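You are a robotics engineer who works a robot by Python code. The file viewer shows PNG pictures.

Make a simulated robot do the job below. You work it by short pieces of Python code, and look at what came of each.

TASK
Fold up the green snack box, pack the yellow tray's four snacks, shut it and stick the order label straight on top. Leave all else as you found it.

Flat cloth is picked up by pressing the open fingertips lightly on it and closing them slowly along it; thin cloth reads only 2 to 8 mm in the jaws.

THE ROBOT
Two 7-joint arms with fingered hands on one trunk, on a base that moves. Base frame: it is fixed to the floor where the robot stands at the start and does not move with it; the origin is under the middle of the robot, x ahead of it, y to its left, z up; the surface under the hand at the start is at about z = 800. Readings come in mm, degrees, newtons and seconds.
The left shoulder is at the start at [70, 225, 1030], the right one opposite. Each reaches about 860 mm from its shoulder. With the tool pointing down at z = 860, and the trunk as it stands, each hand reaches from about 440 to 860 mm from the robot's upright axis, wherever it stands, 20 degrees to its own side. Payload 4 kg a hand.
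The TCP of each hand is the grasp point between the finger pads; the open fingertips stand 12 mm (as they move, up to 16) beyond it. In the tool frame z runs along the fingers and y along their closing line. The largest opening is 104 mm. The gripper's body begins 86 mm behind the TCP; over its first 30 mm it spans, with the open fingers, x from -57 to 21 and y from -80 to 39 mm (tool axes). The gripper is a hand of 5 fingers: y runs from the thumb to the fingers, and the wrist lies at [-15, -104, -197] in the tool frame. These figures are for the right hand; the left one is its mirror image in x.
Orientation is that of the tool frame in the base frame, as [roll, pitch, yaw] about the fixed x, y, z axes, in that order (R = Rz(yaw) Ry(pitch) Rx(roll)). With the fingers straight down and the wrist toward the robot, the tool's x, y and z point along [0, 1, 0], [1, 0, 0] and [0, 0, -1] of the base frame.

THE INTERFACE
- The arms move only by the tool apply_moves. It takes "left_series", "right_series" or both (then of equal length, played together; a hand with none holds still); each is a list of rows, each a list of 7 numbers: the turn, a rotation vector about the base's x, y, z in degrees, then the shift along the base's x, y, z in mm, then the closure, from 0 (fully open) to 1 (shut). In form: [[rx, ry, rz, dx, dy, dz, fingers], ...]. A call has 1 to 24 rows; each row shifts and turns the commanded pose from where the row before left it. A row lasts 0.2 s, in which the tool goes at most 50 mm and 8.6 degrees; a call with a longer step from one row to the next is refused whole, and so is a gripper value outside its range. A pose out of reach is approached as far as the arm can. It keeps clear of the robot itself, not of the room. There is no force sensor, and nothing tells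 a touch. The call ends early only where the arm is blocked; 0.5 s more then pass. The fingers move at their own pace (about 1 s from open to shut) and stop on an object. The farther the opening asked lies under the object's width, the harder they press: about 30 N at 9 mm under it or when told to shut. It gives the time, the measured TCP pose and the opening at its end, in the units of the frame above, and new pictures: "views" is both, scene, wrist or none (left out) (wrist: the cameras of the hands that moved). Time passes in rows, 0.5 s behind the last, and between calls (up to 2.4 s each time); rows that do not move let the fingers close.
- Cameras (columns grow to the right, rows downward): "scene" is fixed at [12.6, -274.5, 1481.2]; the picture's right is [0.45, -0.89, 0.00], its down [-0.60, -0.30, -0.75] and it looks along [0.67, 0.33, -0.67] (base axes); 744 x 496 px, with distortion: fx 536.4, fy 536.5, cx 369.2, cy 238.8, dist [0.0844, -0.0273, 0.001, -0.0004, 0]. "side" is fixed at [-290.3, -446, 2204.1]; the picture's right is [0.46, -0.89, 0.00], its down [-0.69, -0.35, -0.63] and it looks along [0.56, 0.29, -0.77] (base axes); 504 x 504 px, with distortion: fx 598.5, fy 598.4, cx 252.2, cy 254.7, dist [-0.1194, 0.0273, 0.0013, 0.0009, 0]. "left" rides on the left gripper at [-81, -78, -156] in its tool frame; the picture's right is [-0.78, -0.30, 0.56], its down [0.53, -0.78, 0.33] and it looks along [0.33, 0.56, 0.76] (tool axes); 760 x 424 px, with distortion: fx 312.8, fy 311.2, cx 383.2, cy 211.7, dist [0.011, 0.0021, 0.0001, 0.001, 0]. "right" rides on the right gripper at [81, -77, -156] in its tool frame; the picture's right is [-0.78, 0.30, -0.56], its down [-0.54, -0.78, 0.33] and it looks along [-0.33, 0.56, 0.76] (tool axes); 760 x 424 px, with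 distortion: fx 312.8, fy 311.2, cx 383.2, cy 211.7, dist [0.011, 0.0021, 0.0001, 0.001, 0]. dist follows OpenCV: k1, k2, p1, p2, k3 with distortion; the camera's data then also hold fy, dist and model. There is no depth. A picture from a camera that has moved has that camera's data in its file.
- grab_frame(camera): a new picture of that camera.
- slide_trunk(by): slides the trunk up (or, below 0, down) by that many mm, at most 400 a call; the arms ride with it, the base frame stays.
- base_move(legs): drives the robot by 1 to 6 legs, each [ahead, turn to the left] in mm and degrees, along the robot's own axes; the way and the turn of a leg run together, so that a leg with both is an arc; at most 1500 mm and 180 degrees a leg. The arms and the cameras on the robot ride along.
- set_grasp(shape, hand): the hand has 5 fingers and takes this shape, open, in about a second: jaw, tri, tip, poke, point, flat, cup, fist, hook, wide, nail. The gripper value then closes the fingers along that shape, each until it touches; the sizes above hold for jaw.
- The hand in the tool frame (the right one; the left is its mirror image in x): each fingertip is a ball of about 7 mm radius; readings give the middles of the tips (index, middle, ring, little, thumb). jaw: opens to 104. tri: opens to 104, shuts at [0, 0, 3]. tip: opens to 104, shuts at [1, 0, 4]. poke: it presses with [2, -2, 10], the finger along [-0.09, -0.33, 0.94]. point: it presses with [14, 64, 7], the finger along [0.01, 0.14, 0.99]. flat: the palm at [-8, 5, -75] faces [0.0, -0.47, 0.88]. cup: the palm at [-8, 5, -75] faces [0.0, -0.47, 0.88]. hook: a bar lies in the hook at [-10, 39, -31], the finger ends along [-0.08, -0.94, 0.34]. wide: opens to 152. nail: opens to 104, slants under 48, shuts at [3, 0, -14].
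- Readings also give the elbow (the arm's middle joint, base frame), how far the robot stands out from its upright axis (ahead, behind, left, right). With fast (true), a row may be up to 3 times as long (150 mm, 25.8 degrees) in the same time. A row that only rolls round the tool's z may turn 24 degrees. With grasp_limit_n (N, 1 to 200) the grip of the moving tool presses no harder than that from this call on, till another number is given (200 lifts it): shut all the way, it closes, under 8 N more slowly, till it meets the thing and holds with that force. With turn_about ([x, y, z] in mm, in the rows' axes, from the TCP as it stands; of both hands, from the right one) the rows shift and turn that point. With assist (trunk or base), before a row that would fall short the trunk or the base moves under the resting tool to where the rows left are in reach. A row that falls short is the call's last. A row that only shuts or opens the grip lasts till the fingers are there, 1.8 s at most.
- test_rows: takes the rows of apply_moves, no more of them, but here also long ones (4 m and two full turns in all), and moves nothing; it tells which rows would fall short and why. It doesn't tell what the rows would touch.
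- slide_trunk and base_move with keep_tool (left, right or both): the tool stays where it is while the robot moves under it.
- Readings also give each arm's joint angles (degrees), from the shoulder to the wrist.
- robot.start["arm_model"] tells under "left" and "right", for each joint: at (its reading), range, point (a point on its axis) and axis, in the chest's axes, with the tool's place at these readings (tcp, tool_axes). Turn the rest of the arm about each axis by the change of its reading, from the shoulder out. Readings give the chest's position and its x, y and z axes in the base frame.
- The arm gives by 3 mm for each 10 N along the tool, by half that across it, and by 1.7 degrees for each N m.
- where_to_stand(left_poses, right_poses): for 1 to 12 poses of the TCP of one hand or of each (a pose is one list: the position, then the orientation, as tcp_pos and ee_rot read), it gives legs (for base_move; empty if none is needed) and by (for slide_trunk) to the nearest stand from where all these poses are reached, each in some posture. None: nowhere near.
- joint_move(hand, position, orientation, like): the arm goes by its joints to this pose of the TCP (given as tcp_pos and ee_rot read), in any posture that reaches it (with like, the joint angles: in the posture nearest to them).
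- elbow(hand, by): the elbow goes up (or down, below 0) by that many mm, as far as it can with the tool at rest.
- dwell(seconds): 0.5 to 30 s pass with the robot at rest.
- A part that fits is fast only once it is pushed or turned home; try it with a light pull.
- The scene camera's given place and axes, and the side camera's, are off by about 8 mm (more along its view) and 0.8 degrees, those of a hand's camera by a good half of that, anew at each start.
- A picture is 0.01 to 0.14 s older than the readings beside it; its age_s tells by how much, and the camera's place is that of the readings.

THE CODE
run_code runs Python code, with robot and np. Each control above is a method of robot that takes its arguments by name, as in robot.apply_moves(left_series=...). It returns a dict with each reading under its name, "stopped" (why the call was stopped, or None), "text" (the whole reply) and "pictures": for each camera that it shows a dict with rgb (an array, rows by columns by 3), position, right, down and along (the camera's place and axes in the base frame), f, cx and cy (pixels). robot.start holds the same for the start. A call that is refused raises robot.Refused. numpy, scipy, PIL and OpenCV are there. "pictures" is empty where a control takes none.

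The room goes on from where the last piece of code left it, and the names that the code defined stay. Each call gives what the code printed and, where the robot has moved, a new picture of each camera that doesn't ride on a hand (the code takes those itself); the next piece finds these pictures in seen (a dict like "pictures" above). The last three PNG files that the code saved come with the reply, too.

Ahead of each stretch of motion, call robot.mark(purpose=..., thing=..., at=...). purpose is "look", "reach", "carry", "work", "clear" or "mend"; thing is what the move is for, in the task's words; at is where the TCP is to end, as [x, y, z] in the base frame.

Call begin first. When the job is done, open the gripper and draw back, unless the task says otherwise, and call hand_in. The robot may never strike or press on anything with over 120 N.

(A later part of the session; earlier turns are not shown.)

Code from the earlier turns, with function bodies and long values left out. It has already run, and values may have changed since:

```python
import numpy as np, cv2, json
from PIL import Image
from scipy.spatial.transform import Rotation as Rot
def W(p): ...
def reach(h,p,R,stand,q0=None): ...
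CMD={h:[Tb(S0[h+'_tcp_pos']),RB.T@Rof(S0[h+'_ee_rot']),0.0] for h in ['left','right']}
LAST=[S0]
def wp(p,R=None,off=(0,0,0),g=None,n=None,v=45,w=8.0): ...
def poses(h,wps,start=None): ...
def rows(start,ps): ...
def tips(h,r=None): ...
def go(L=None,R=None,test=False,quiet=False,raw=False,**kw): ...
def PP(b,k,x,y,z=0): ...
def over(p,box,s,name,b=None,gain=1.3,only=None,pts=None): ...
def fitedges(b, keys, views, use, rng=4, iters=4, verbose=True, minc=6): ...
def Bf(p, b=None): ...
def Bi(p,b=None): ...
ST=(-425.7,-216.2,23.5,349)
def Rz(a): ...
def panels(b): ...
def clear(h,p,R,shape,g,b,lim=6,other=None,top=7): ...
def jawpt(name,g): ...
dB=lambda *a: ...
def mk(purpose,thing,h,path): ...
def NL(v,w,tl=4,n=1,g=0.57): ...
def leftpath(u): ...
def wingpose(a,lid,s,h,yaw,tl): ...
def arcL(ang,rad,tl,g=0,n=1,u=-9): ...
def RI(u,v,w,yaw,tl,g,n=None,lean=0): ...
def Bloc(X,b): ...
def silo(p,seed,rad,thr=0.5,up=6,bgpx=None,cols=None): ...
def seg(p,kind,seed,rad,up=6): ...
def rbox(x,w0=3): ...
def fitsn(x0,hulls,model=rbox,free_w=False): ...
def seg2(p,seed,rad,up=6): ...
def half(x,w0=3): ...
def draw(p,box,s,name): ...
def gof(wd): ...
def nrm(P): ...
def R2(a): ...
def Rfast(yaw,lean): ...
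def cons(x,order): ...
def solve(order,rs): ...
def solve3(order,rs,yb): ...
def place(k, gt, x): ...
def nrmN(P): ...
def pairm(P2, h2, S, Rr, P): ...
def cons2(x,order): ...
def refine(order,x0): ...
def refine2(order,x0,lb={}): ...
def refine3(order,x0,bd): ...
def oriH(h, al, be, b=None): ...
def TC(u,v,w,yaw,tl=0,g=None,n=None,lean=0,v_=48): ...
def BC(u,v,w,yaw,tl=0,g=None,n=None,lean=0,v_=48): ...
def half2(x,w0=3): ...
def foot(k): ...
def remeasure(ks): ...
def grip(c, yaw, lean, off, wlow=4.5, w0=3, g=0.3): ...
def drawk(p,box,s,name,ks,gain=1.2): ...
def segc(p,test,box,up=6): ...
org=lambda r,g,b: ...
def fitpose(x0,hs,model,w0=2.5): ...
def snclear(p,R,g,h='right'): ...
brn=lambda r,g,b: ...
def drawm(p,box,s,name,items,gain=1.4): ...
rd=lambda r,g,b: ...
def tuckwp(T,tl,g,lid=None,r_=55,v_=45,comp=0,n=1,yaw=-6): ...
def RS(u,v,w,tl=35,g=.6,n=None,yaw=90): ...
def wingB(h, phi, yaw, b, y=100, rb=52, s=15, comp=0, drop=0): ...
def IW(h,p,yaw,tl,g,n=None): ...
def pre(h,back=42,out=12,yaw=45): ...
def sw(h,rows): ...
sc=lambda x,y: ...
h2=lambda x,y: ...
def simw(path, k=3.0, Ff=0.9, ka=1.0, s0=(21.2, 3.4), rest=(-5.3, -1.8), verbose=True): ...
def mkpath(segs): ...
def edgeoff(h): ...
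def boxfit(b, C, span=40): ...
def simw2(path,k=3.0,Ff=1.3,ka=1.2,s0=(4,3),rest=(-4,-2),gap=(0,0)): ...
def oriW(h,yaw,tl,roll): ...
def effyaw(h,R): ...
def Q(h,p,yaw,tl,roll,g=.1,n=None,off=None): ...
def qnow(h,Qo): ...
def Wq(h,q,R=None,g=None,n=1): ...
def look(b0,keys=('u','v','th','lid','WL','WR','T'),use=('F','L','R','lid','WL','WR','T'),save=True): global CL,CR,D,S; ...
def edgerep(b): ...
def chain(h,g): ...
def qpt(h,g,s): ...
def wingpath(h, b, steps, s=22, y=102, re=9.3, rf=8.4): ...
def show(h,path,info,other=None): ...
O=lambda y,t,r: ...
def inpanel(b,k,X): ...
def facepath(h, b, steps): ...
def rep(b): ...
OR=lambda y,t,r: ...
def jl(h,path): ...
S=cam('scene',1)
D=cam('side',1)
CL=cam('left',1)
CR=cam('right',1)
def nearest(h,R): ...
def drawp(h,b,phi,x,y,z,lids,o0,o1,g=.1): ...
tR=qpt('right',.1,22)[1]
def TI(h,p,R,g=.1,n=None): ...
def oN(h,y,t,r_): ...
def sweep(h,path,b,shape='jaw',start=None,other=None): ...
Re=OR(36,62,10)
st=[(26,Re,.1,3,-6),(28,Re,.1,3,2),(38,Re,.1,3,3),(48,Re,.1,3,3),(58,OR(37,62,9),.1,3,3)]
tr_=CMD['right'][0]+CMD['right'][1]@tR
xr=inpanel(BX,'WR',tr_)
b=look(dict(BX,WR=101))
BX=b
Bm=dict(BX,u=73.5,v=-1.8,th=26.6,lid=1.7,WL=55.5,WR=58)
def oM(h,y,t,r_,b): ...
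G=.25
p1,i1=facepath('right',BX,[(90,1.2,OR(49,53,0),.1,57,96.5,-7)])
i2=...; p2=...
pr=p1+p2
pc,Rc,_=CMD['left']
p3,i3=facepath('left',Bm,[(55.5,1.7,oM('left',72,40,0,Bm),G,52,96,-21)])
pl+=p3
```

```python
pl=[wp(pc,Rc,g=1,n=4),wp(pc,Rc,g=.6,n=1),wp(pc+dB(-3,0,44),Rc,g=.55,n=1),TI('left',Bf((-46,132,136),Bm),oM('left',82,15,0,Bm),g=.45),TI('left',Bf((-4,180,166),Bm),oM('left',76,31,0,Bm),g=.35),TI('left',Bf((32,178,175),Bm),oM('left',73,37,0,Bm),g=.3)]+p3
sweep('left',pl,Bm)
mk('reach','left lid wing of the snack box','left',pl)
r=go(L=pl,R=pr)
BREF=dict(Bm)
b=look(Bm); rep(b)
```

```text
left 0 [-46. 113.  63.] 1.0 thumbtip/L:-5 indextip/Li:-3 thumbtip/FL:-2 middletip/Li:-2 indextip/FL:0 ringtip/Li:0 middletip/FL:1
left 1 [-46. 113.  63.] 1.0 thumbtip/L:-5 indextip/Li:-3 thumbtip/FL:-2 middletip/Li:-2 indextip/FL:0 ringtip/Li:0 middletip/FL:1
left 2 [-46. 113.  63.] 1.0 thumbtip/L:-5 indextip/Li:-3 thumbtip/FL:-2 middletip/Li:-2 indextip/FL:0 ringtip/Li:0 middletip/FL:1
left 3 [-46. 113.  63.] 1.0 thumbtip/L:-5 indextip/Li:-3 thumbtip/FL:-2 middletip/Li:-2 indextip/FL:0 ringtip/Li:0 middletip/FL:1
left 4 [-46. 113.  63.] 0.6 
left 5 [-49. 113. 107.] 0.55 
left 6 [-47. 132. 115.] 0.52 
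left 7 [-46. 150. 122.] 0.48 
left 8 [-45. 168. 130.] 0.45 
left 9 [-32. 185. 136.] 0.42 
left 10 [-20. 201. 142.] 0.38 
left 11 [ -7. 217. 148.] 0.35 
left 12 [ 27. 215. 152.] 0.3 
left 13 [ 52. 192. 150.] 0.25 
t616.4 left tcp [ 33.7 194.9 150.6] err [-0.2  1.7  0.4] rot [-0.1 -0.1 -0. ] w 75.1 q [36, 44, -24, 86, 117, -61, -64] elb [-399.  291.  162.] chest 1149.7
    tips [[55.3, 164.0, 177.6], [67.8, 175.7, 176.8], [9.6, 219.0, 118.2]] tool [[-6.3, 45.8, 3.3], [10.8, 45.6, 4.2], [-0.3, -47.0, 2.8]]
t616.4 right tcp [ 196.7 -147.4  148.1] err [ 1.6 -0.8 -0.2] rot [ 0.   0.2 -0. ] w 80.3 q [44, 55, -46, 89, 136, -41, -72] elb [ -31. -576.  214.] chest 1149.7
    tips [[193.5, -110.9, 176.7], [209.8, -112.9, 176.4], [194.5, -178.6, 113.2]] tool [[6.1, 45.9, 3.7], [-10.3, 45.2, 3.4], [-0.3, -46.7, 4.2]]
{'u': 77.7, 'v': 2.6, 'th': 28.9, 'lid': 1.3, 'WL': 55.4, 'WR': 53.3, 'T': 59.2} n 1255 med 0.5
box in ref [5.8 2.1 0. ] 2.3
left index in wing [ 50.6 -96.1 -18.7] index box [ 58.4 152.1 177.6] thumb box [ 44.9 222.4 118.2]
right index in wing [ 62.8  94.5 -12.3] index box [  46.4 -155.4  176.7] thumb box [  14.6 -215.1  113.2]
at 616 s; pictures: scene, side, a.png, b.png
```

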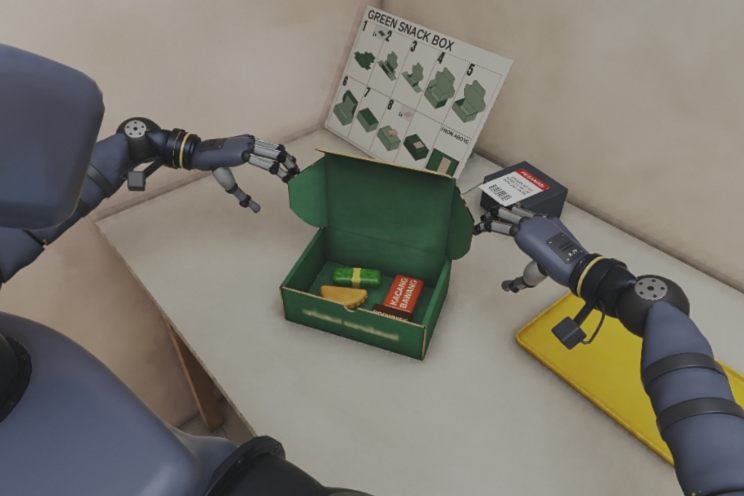

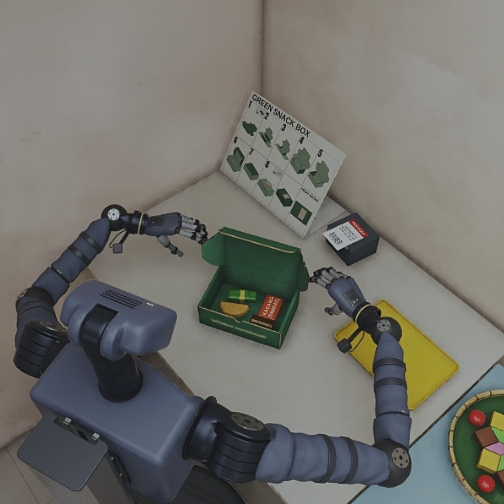

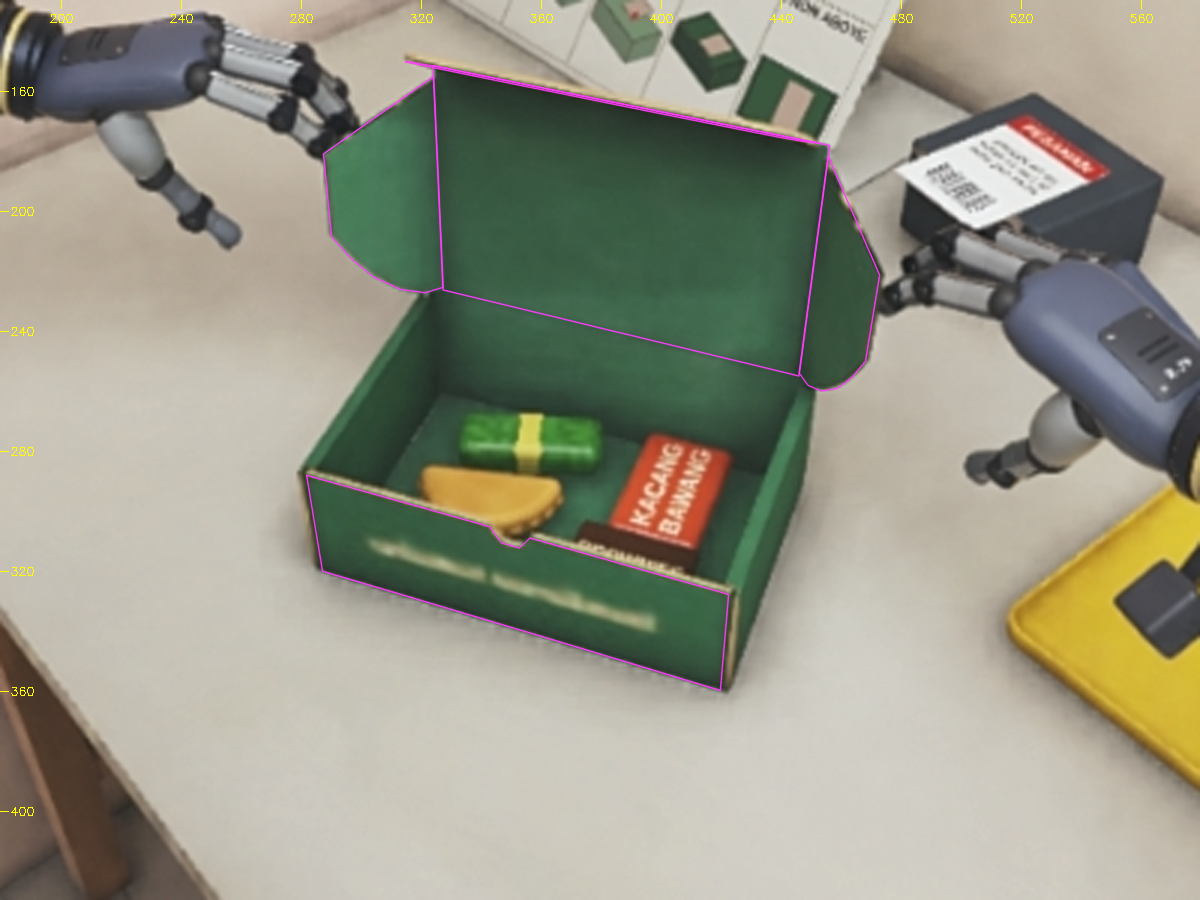

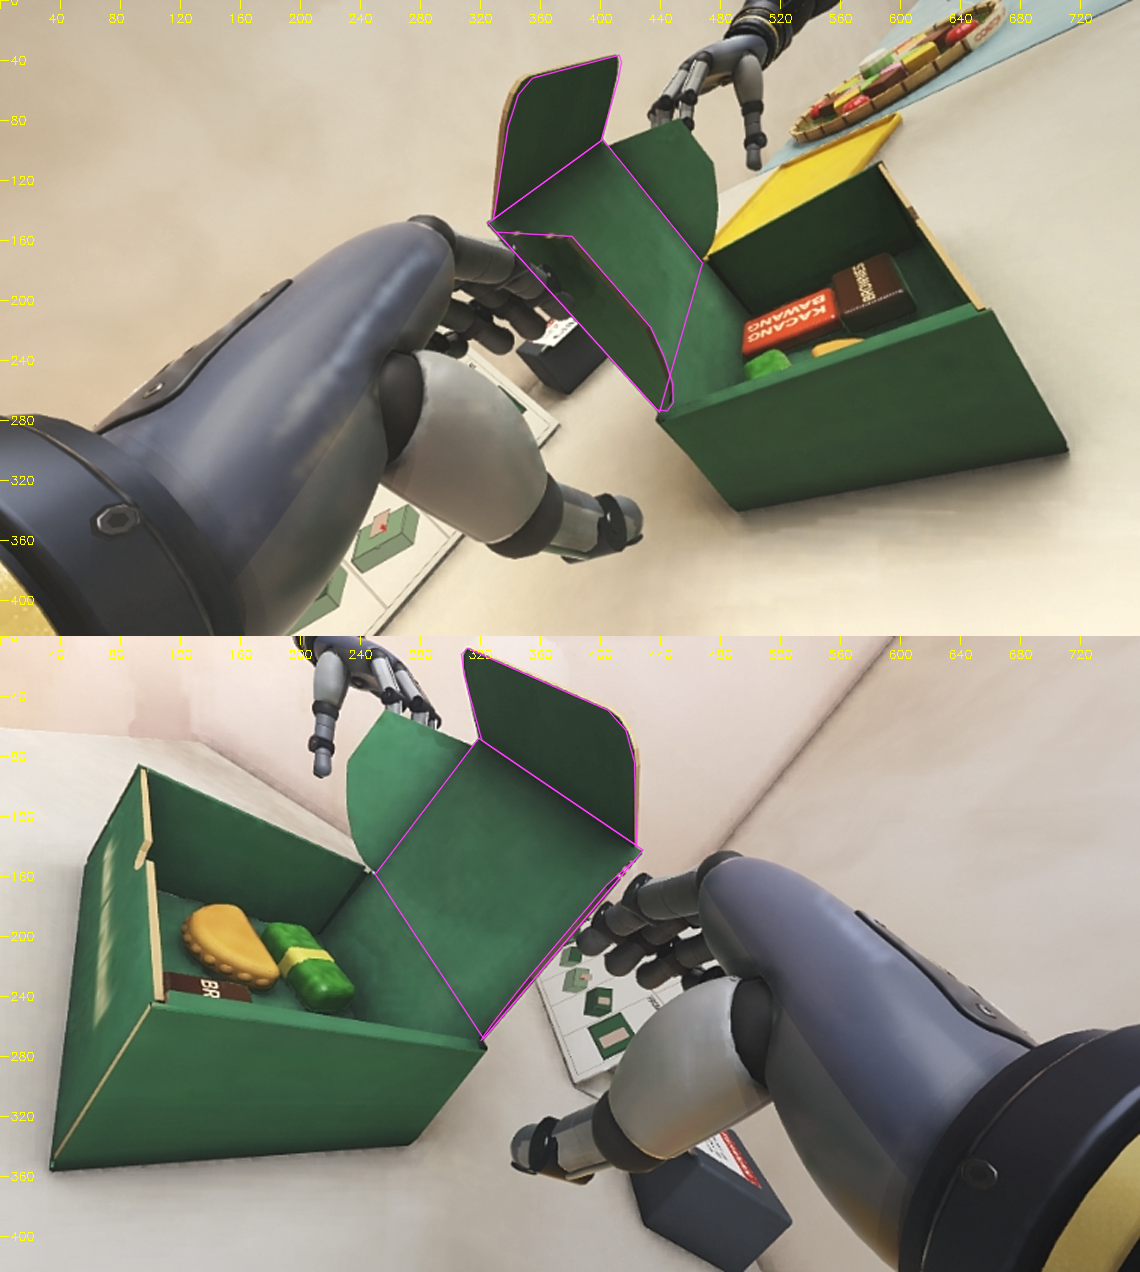

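```python
BX=b
RL=O(73,40,0); RRt=OR(59,43,0)
def sq(h,R,phi0): return facepath(h,BX,[(phi0,1.3,R,G,52,96,-10),(65,1.3,R,G,51,96,-7.3),(76,1.3,R,G,49.6,96,-7.3),(87,1.3,R,G,48.3,96,-7.3),(98,1.3,R,G,47,96,-7.3)])
pl,il=sq('left',RL,55.4); pr,ir=sq('right',RRt,54.5)
show('left',pl,il); show('right',pr,ir); print(len(poses('left',pl)),len(poses('right',pr)))
mk('work','lid wings of the snack box','left',pl)
r=go(L=pl,R=pr)
BREF=dict(BX)
b=look(dict(BX,WL=97,WR=97)); rep(b)
```

```text
55 beta 0 tip [ 52. 146. 178.] thumb [ 37. 216. 119.] indextip/WL:2 index/WL:5
65 beta 0 tip [ 46. 136. 178.] thumb [ 31. 206. 119.] indextip/WL:-1 index/WL:3
76 beta 0 tip [ 43. 127. 178.] thumb [ 28. 197. 120.] indextip/WL:-1 index/WL:5
87 beta 0 tip [ 42. 118. 178.] thumb [ 26. 188. 120.] indextip/WL:-1 middle/WL:4 middletip/WL:4 index/WL:6
98 beta 0 tip [ 42. 109. 178.] thumb [ 27. 179. 120.] indextip/WL:-1 middle/WL:1 middletip/WL:1 ringtip/WL:6
54 beta 0 tip [  53. -146.  178.] thumb [  23. -208.  115.] indextip/WR:2 index/WR:3
65 beta 0 tip [  46. -136.  178.] thumb [  16. -198.  116.] indextip/WR:-1 index/WR:2
76 beta 0 tip [  43. -127.  178.] thumb [  13. -189.  116.] indextip/WR:-1 index/WR:4
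87 beta 0 tip [  42. -118.  178.] thumb [  11. -180.  116.] indextip/WR:-1 index/WR:5
98 beta 0 tip [  42. -109.  178.] thumb [  12. -170.  116.] indextip/WR:-1 middletip/WR:5 middle/WR:6
5 5
t617.9 left tcp [ 37.2 148.3 153.1] err [-2.   0.   1.7] rot [-0.2 -0.1 -0. ] w 76.1 q [34, 45, -27, 95, 112, -53, -57] elb [-401.  286.  160.] chest 1149.4
    tips [[60.0, 118.6, 179.4], [71.7, 129.9, 179.3], [12.5, 171.8, 120.6]] tool [[-5.5, 45.3, 3.8], [10.8, 45.6, 4.2], [-0.3, -47.0, 2.8]]
t617.9 right tcp [ 172.3 -109.4  148.6] err [ 0.7 -1.  -0.9] rot [ 0.1  0.2 -0.1] w 78.8 q [45, 52, -48, 92, 131, -38, -69] elb [ -24. -556.  202.] chest 1149.4
    tips [[168.0, -72.7, 176.6], [184.1, -74.5, 177.0], [171.3, -140.6, 113.6]] tool [[5.8, 45.7, 4.5], [-10.3, 45.2, 3.4], [-0.3, -46.7, 4.2]]
{'u': 78.0, 'v': 3.0, 'th': 28.9, 'lid': 1.9, 'WL': 100.8, 'WR': 98.0, 'T': 59.3} n 1269 med 0.51
box in ref [0.4 0.2 0. ] 0.0
left index in wing [ 47.1 -97.4 -10.9] index box [ 40.2 109.9 179.4] thumb box [ 24.4 179.4 120.6]
right index in wing [45.4 94.6 -8.2] index box [  42.2 -109.8  176.6] thumb box [  12.2 -170.8  113.6]
at 618 s; pictures: scene, side, a.png, b.png
```

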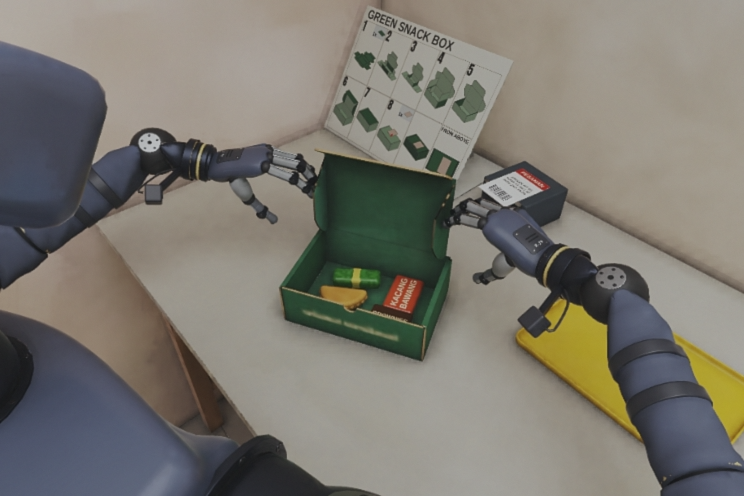

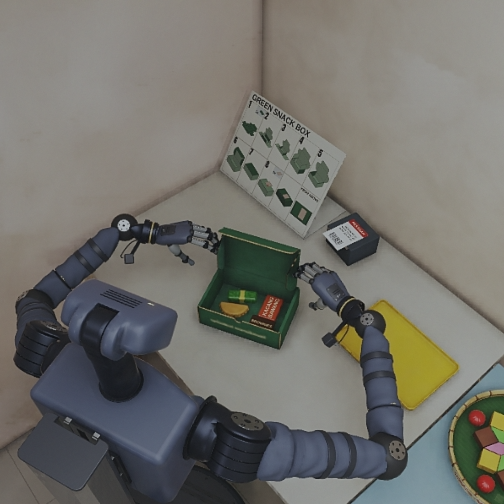

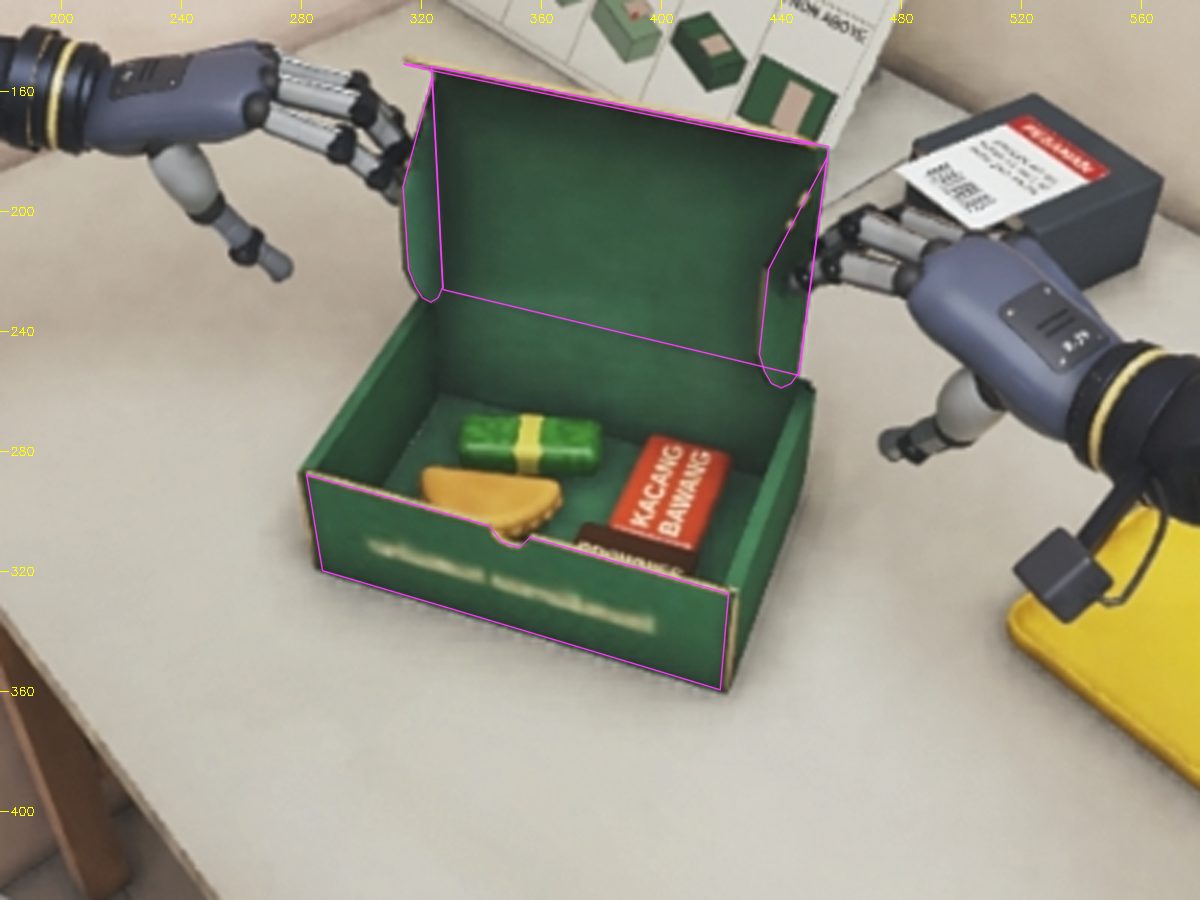

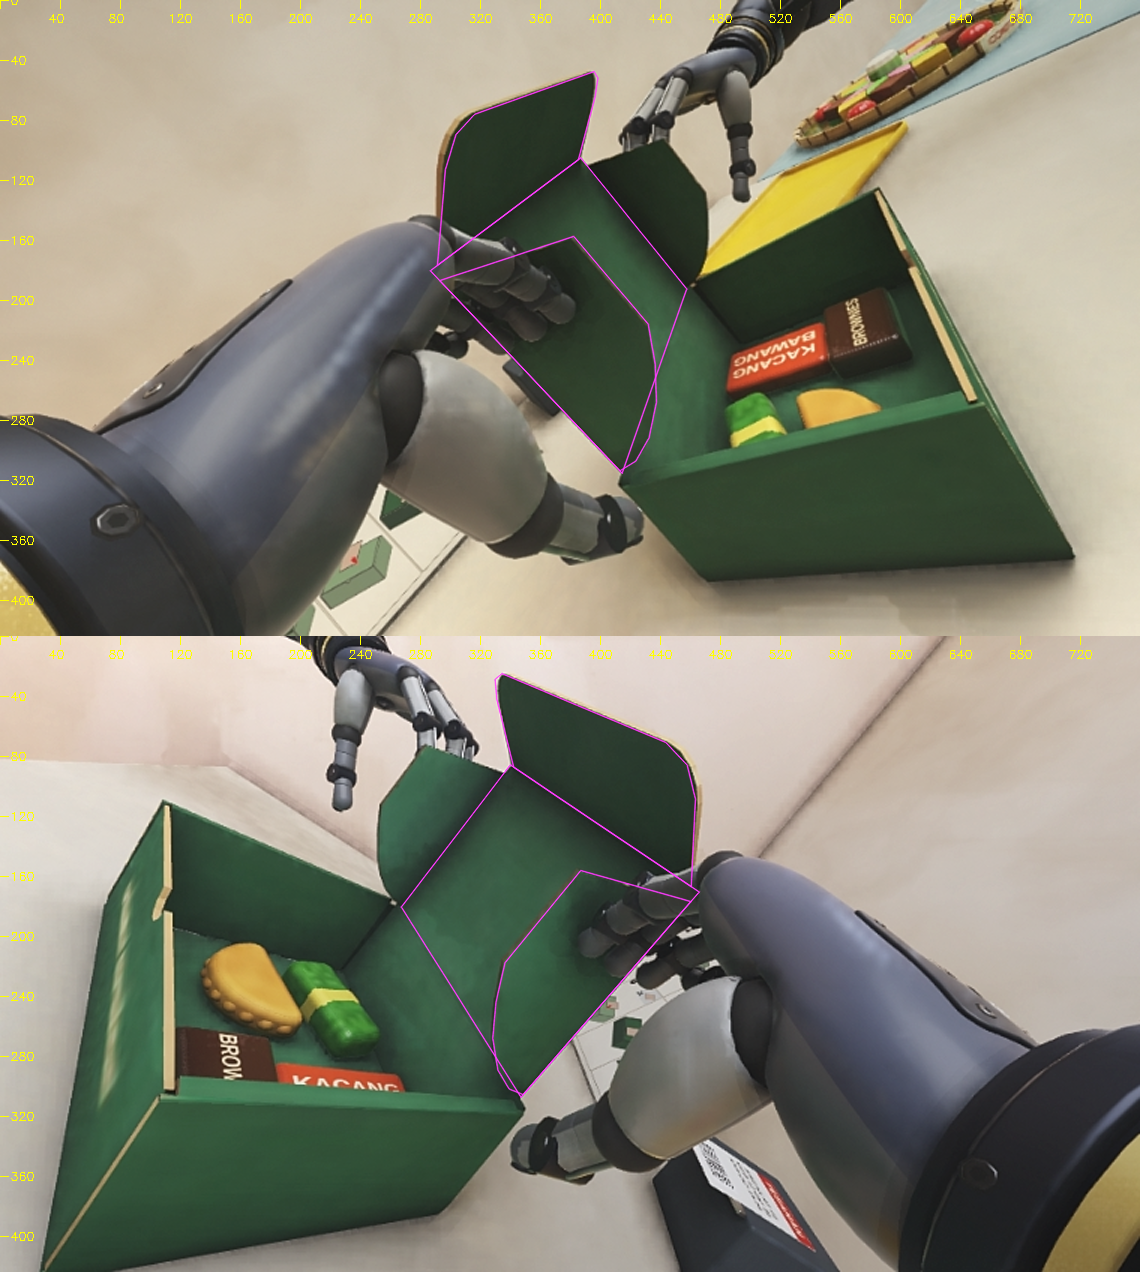

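```python
def dr(h,R,lids,phi=98,drop=2.5,x=47,y=96):
    p,i=facepath(h,BX,[(phi,l,R,G,x,y,-7.3) for l in lids])
    for k in p: k['p']=k['p']-[0,0,drop]
    return p,i
lids=[7,15,24,33]
pl,il=dr('left',RL,lids); pr,ir=dr('right',RRt,lids)
mk('work','lid of the snack box','left',pl)
r=go(L=pl,R=pr)
b=look(dict(b,lid=33)); rep(b)
```

```text
t619.3 left tcp [ -2.3 125.5 115. ] err [-1.5 -0.7  2.7] rot [-0.1 -0.1  0.1] w 76.3 q [23, 47, -24, 103, 113, -48, -60] elb [-448.  280.  147.] chest 1149.5
    tips [[20.7, 94.8, 141.6], [32.2, 107.2, 141.2], [-27.0, 149.0, 82.5]] tool [[-6.1, 46.1, 4.1], [10.8, 45.6, 4.2], [-0.3, -47.0, 2.8]]
t619.3 right tcp [ 132.4 -131.   110.6] err [ 0.7 -0.6  0.2] rot [ 0.1 -0.  -0.2] w 79.6 q [34, 56, -45, 99, 134, -34, -76] elb [ -52. -589.  196.] chest 1149.5
    tips [[127.8, -94.0, 139.2], [145.3, -95.3, 138.9], [131.5, -162.2, 75.6]] tool [[6.1, 46.4, 4.2], [-11.4, 45.7, 4.0], [-0.3, -46.7, 4.2]]
{'u': 78.1, 'v': 1.9, 'th': 28.9, 'lid': 33.2, 'WL': 105.0, 'WR': 101.9, 'T': 64.5} n 811 med 0.5
box in ref [-0.1 -0.8  0. ] -0.0
left index in wing [ 46.7 -96.7 -13.7] index box [ -5.3 109.1 141.6] thumb box [-20.9 179.6  82.5]
right index in wing [46.5 93.3 -9.7] index box [  -2.7 -108.   139.2] thumb box [ -32.5 -169.4   75.6]
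at 619 s; pictures: scene, side, a.png, b.png
```

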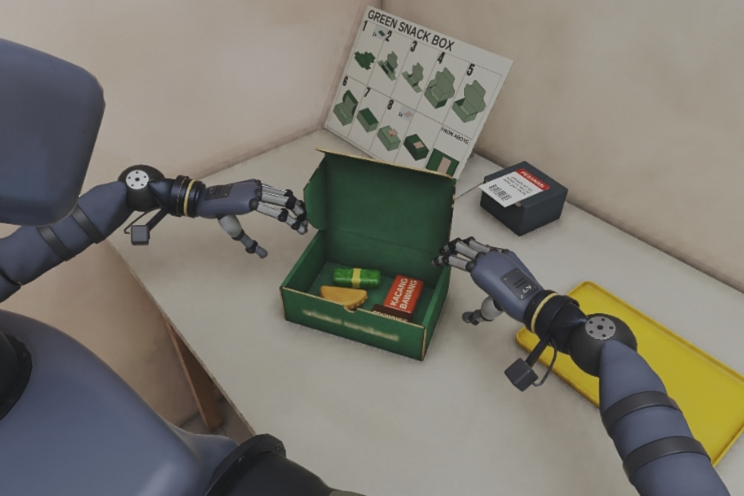

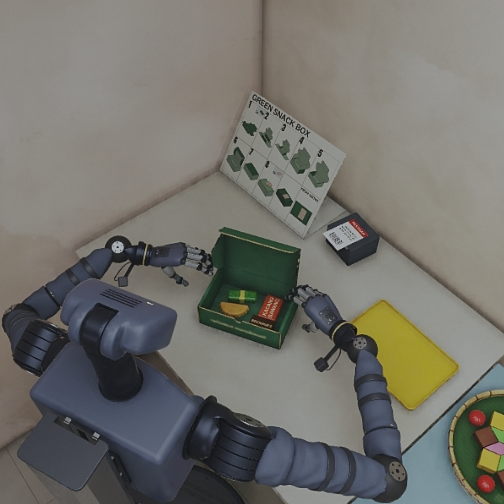

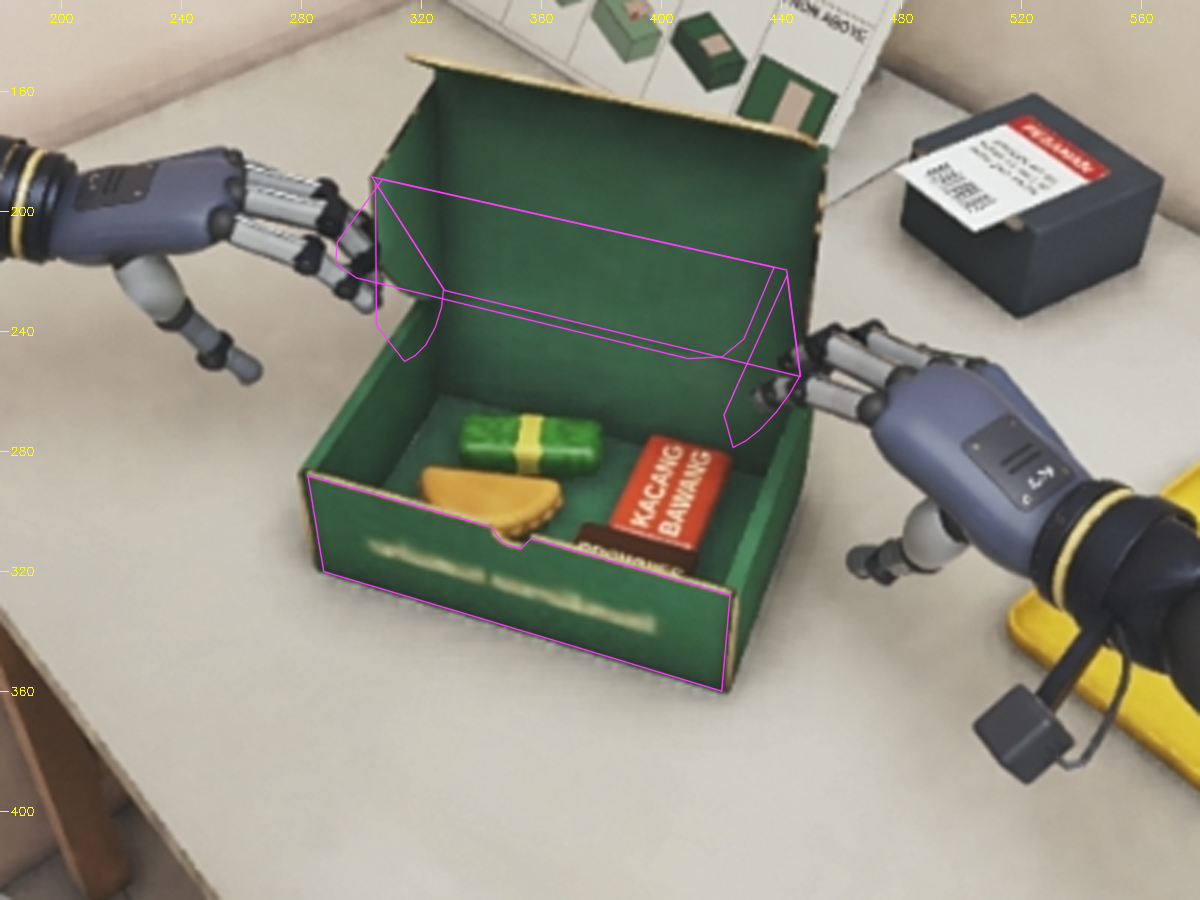

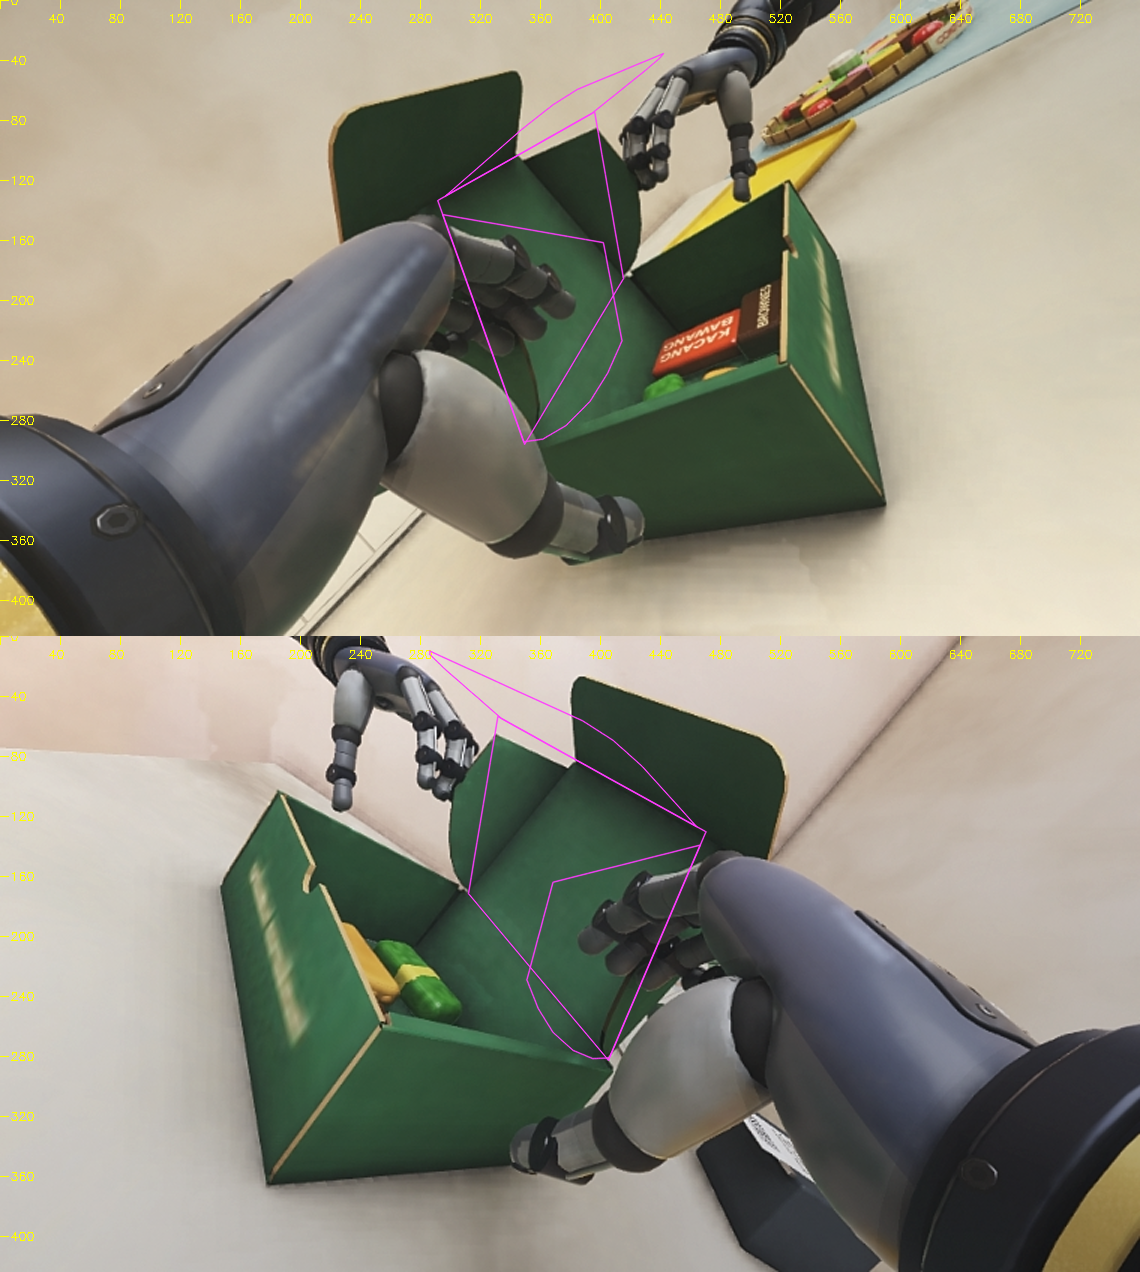

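```python
b=dict(BX,lid=2,WL=82,WR=80,T=59)
for rg in (6,3): b=fitedges(b,['u','v','th','lid','WL','WR','T'],[S,D,CL,CR],['F','L','R','lid','WL','WR','T'],rng=rg)
BX=b; rep(b)
a=over(CL,(0,0,760,424),1.5,None,b=b,only=['WL','lid','T','WR']); b_=over(CR,(0,0,760,424),1.5,None,b=b,only=['WR','lid','T','WL'])
Image.fromarray(np.vstack([a,b_])).save('b.png')
def mir(h): return np.array([-1,1,1.]) if h=='left' else np.ones(3)
def frame2(h,Tp,Ip,yaw):
    # hand pose with the thumb tip at Tp and the index tip at Ip; the fingers point as near as may be to the box yaw given
    sg=1 if h=='left' else -1; d=Ip-Tp; L_=np.linalg.norm(d)
    gs=np.linspace(0,1,201); g=gs[np.argmin([abs(np.linalg.norm(jawpt('I',x)-jawpt('T',x))-L_) for x in gs])]
    a=(jawpt('I',g)-jawpt('T',g))*mir(h); a/=np.linalg.norm(a); d=d/L_
    f=dB(np.cos(np.radians(yaw)),-sg*np.sin(np.radians(yaw)),0); n=np.cross([0,0,1.],f)
    z=np.cross(n,d); z/=np.linalg.norm(z); z*=np.sign(z@f)
    R=Rot.align_vectors([d,z],[a,[0,0,1.]],weights=[100,1])[0].as_matrix()
    return R,round(float(g),3)
def TT(h,p,R,g,n=None): return wp(p,R,off=jawpt('T',g)*mir(h),g=g,n=n,v=48,w=8.4)
def tcg(h,b,yaw,x=45,y=98,r_=25,vi=82,phi=97,zt=-7.8,zi=-7.5):
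    k='WL' if h=='left' else 'WR'; sg=1 if h=='left' else -1; bb=dict(b); bb[k]=phi
    Tp=PP(bb,k,x,-sg*y,zt); Ip=PP(bb,'T',r_,sg*vi,zi); R,g=frame2(h,Tp,Ip,yaw); return Tp,Ip,R,g
def pitched(b,l,p,R):
    A=panels(b)[0]['lid']; B_=panels(dict(b,lid=l))[0]['lid']; M=B_@np.linalg.inv(A); return M[:3,:3]@p+M[:3,3],M[:3,:3]@R
for h in ('left','right'):
  for yaw in (65,80):
    Tp,Ip,R,g=tcg(h,BX,yaw); print(h,yaw,Bi(Tp).round(0),Bi(Ip).round(0),g,nearest(h,R))
    q=np.array(LAST[0][h+'_joint angles'],float)
    for l in (2,20,38,56):
        p,R1=pitched(BX,l,Tp,R); pc=p-R1@(jawpt('T',g)*mir(h)); bb=dict(BX,lid=l,WL=97,WR=97)
        q,ep,er,pts=reach(h,pc,R1,ST,q); print('  ',l,Bi(p).round(0),np.round(q).astype(int),round(float(ep),1),round(float(er),1),'wrist',Bi(pc+R1@(np.array([-15,-104,-197])*mir(h))).round(0),'cam',Bi(pc+R1@(np.array([81,-77,-156])*mir(h))).round(0),clear(h,pc,R1,'jaw',g,bb))
```

```text
{'u': 77.4, 'v': 3.0, 'th': 29.0, 'lid': 1.3, 'WL': 87.6, 'WR': 81.8, 'T': 59.0} n 1423 med 0.52
{'u': 77.4, 'v': 2.9, 'th': 29.0, 'lid': 1.3, 'WL': 87.5, 'WR': 82.0, 'T': 59.0} n 1269 med 0.5
box in ref [-0.1  0.5  0. ] 0.1
left index in wing [ 92.  -56.4   4.1] index box [ -5.1 107.9 141.6] thumb box [-20.6 178.4  82.5]
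right index in wing [89.1 54.2 11.4] index box [  -2.9 -109.2  139.2] thumb box [ -32.7 -170.6   75.6]
left 65 [ 44. 110. 180.] [ 76.  82. 249.] 0.36 [ 55.   59.8 -14.4]
   2 [ 43. 110. 180.] [ 28  39 -26 104 108 -22 -41] 0.2 0.0 wrist [-48. 295. 219.] cam [-99. 203. 245.] thumbtip/WL:-1 indextip/T:0 middletip/T:4
   20 [ 14. 110. 162.] [ 13  27 -11 107 117 -33 -75] 0.0 0.0 wrist [-85. 295. 171.] cam [-141.  203.  180.] thumbtip/WL:-1 indextip/T:0 middletip/T:4
   38 [ -8. 110. 137.] [   5   15   -2  105  124  -50 -105] 0.1 0.0 wrist [-105.  295.  115.] cam [-161.  203.  106.] thumbtip/WL:-1 indextip/T:0 middletip/T:4
   56 [-21. 110. 106.] [   3    8    2   96  129  -68 -131] 0.0 0.0 wrist [-106.  295.   55.] cam [-157.  203.   29.] camera/table:-5 thumbtip/WL:-1 indextip/T:0 middletip/T:4
left 80 [ 44. 110. 180.] [ 76.  82. 249.] 0.36 [ 65.8  62.2 -21.3]
   2 [ 43. 110. 180.] [ 31  33 -21  92 123 -40 -51] 0.0 0.0 wrist [ -6. 312. 206.] cam [-71. 236. 245.] thumbtip/WL:-1 indextip/T:0 middletip/T:3
   20 [ 14. 110. 162.] [ 20  28 -13  97 126 -46 -74] 0.0 0.0 wrist [-40. 312. 173.] cam [-114.  236.  189.] thumbtip/WL:-1 indextip/T:0 middletip/T:3
   38 [ -8. 110. 137.] [ 13  22  -6  98 129 -57 -97] 0.0 0.0 wrist [-63. 312. 130.] cam [-139.  236.  123.] thumbtip/WL:-1 indextip/T:0 middletip/T:3
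   56 [-21. 110. 106.] [   9   17   -3   93  130  -71 -120] 0.0 0.0 wrist [-71. 312.  82.] cam [-141.  236.   52.] thumbtip/WL:-1 indextip/T:0 middletip/T:3
right 65 [  44. -110.  180.] [ 76. -82. 249.] 0.36 [ 55.   59.8 -14.4]
   2 [  43. -110.  180.] [ 43  42 -41  90 143 -31 -68] 0.0 0.0 wrist [ -48. -295.  219.] cam [ -99. -203.  245.] thumbtip/WR:-1 indextip/T:0 middletip/T:4
   20 [  14. -110.  162.] [ 27  36 -26  94 145 -38 -92] 0.0 0.0 wrist [ -85. -295.  171.] cam [-141. -203.  180.] thumbtip/WR:-1 indextip/T:0 middletip/T:4
   38 [  -8. -110.  137.] [  17   29  -17   92  147  -53 -115] 0.0 0.0 wrist [-105. -295.  115.] cam [-161. -203.  106.] thumbtip/WR:-1 indextip/T:0 middletip/T:4
   56 [ -21. -110.  106.] [  14   22  -13   84  147  -72 -136] 0.0 0.0 wrist [-106. -295.   55.] cam [-157. -203.   29.] camera/table:-5 thumbtip/WR:-1 indextip/T:0 middletip/T:4
right 80 [  44. -110.  180.] [ 76. -82. 249.] 0.36 [ 65.8  62.2 -21.3]
   2 [  43. -110.  180.] [ 47  37 -42  76 149 -49 -67] 0.0 0.0 wrist [  -6. -312.  206.] cam [ -71. -236.  245.] thumbtip/WR:-1 indextip/T:0 middletip/T:3
   20 [  14. -110.  162.] [ 36  36 -32  82 150 -54 -87] 0.0 0.0 wrist [ -40. -312.  173.] cam [-114. -236.  189.] thumbtip/WR:-1 indextip/T:0 middletip/T:3
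   38 [  -8. -110.  137.] [  28   33  -26   83  151  -63 -108] 0.0 0.0 wrist [ -63. -312.  130.] cam [-139. -236.  123.] thumbtip/WR:-1 indextip/T:0 middletip/T:3
   56 [ -21. -110.  106.] [  23   29  -22   78  149  -76 -128] 0.0 0.0 wrist [ -71. -312.   82.] cam [-141. -236.   52.] thumbtip/WR:-1 indextip/T:0 middletip/T:3
at 619 s; pictures: b.png
```

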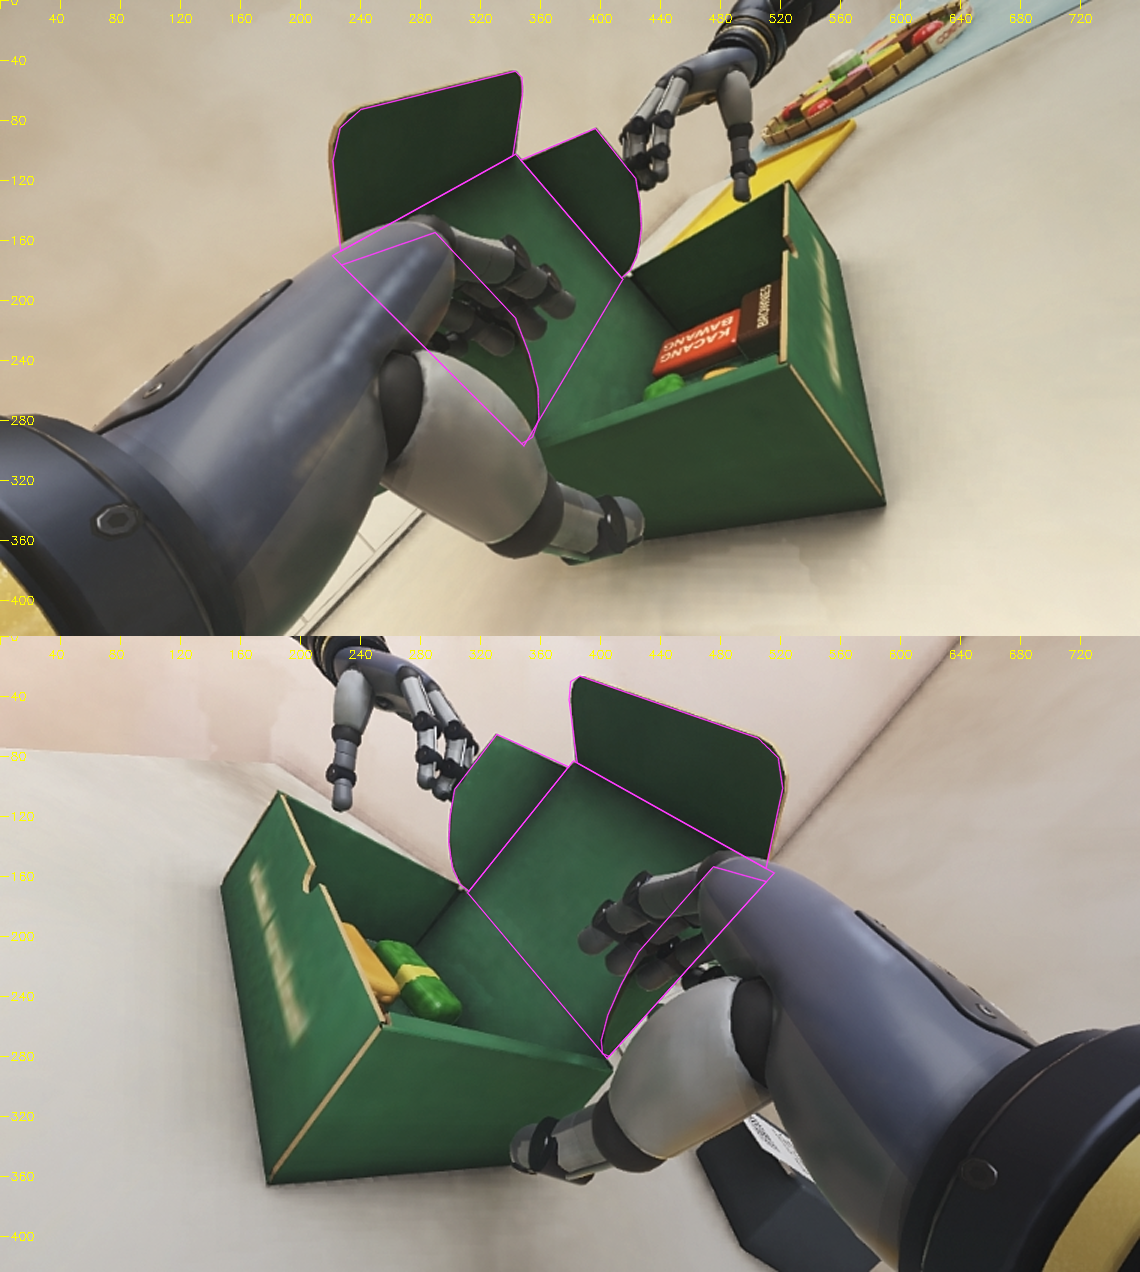

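```python
B55=dict(BX,WL=56,WR=54); B50=dict(BX,WL=50,WR=50)
TG={}; AP={}; SQ={}
for h,k,sg in (('left','WL',1),('right','WR',-1)):
    Tp,Ip,R,g=tcg(h,BX,75,phi=98); TG[h]=(Tp,Ip,R,g)
    pc,Rc,gc=CMD[h]; Rm=lambda s: Rot.from_rotvec(Rot.from_matrix(R@Rc.T).as_rotvec()*s).as_matrix()@Rc
    i0=Bi(pc+Rc@qpt(h,gc,22)[1])
    st=PP(dict(BX,**{k:55}),k,52,-sg*102,-20)
    AP[h]=[TI(h,Bf(i0+[-4,sg*46,8]),Rm(.2),g=gc,n=1),TI(h,Bf((18,sg*172,188)),Rm(.4),g=.3,n=1),TI(h,Bf((52,sg*162,224)),Rm(.65),g=g),TT(h,st,R,g)]
    SQ[h]=[TT(h,PP(dict(BX,**{k:f}),k,x,-sg*102,z),R,g,n=1) for f,x,z in ((56,51,-10),(66,49.5,-7.8),(77,48,-7.8),(88,46.5,-7.8),(98,45,-7.8))]
    sweep(h,AP[h],B55); sweep(h,AP[h],B50)
    for kk,f in zip(SQ[h],(56,66,77,88,98)):
        p=kk['p']-R@kk['off']; print('sq',f,clear(h,p,R,'jaw',g,dict(BX,**{k:f}),lim=9))
def pit(h,lids,drop=3):
    Tp,Ip,R,g=TG[h]; out=[]
    for l in lids:
        p,R1=pitched(BX,l,Tp,R); out.append(TT(h,p-[0,0,drop],R1,g))
    return out
lids=[9.5,17.7,25.9,34.1,42.3]
go(L=AP['left']+SQ['left']+pit('left',lids),R=AP['right']+SQ['right']+pit('right',lids),test=True);
print(np.round(rows(CMD['left'],poses('left',AP['left']+SQ['left'])),1)); print(np.round(rows(CMD['right'],poses('right',AP['right']+SQ['right'])),1))
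```

```text
left 0 [-15. 189. 117.] 0.25 
left 1 [  9. 202. 157.] 0.3 
left 2 [ 25. 194. 175.] 0.33 
left 3 [ 41. 186. 193.] 0.36 
left 4 [ 59. 165. 206.] 0.36 
left 5 [ 77. 144. 219.] 0.36 
left 0 [-15. 189. 117.] 0.25 ringtip/WL:10
left 1 [  9. 202. 157.] 0.3 
left 2 [ 25. 194. 175.] 0.33 indextip/WL:8
left 3 [ 41. 186. 193.] 0.36 
left 4 [ 59. 165. 206.] 0.36 
left 5 [ 77. 144. 219.] 0.36 thumbtip/WL:7
sq 56 thumbtip/WL:1
sq 66 thumbtip/WL:-1 indextip/T:6
sq 77 thumbtip/WL:-1 indextip/T:3 middletip/T:7
sq 88 thumbtip/WL:-1 indextip/T:2 middletip/T:6
sq 98 thumbtip/WL:-1 indextip/T:3 middletip/T:6
right 0 [ -22. -186.  116.] 0.25 
right 1 [   5. -199.  156.] 0.3 
right 2 [  22. -192.  174.] 0.33 indextip/WR:11
right 3 [  39. -184.  193.] 0.36 
right 4 [  58. -164.  206.] 0.36 
right 5 [  77. -144.  219.] 0.36 thumbtip/WR:10
right 0 [ -22. -186.  116.] 0.25 
right 1 [   5. -199.  156.] 0.3 
right 2 [  22. -192.  174.] 0.33 indextip/WR:8
right 3 [  39. -184.  193.] 0.36 
right 4 [  58. -164.  206.] 0.36 
right 5 [  77. -144.  219.] 0.36 thumbtip/WR:7
sq 56 thumbtip/WR:1
sq 66 thumbtip/WR:-1 indextip/T:6
sq 77 thumbtip/WR:-1 indextip/T:3 middletip/T:7
sq 88 thumbtip/WR:-1 indextip/T:2 middletip/T:6
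sq 98 thumbtip/WR:-1 indextip/T:3 middletip/T:6
16 rows; every row is in reach
left fingertips at the last pose, as now bent (base frame): [[504.0, 75.0, 1009.0], [518.0, 84.0, 1013.0], [529.0, 95.0, 1019.0], [533.0, 113.0, 1028.0], [524.0, 109.0, 923.0]]
right fingertips at the last pose, as now bent (base frame): [[521.0, -84.0, 1008.0], [537.0, -89.0, 1012.0], [551.0, -97.0, 1019.0], [557.0, -115.0, 1027.0], [548.0, -112.0, 923.0]]
[[ -5.6   1.4   2.3 -10.6  42.2   4.8   0.2]
 [ -5.6   1.4   2.3  22.5  15.2  39.8   0.3]
 [ -3.5   0.9   1.5  16.9  -6.3  17.9   0.3]
 [ -3.5   0.9   1.5  17.   -6.4  18.    0.4]
 [ -4.9   1.2   2.   19.7 -19.   13.    0.4]
 [ -4.9   1.2   2.   19.6 -18.9  12.7   0.4]
 [  0.   -0.    0.   -4.6  -9.9   0.3   0.4]
 [  0.    0.    0.   -4.4 -10.    0.3   0.4]
 [  0.    0.    0.   -2.1  -9.1   0.2   0.4]
 [  0.    0.    0.   -0.3  -9.1   0.1   0.4]
 [  0.    0.    0.    1.3  -7.9  -0.    0.4]]
[[  5.    2.1   0.5  -0.2 -43.6   5.5   0.2]
 [  5.    2.1   0.5  27.3 -10.2  40.4   0.3]
 [  3.1   1.3   0.3  16.5   9.1  18.1   0.3]
 [  3.1   1.3   0.3  16.5   9.1  18.2   0.4]
 [  4.3   1.8   0.5  16.7  21.8  13.1   0.4]
 [  4.3   1.8   0.5  16.7  21.8  12.9   0.4]
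 [  0.   -0.    0.   -6.4   8.8   0.3   0.4]
 [ -0.    0.    0.   -6.3   9.    0.3   0.4]
 [  0.    0.    0.   -3.8   8.5   0.2   0.4]
 [  0.    0.    0.   -2.1   8.8   0.1   0.4]
 [  0.    0.    0.   -0.2   8.   -0.    0.4]]
at 619 s; pictures: scene, side
```

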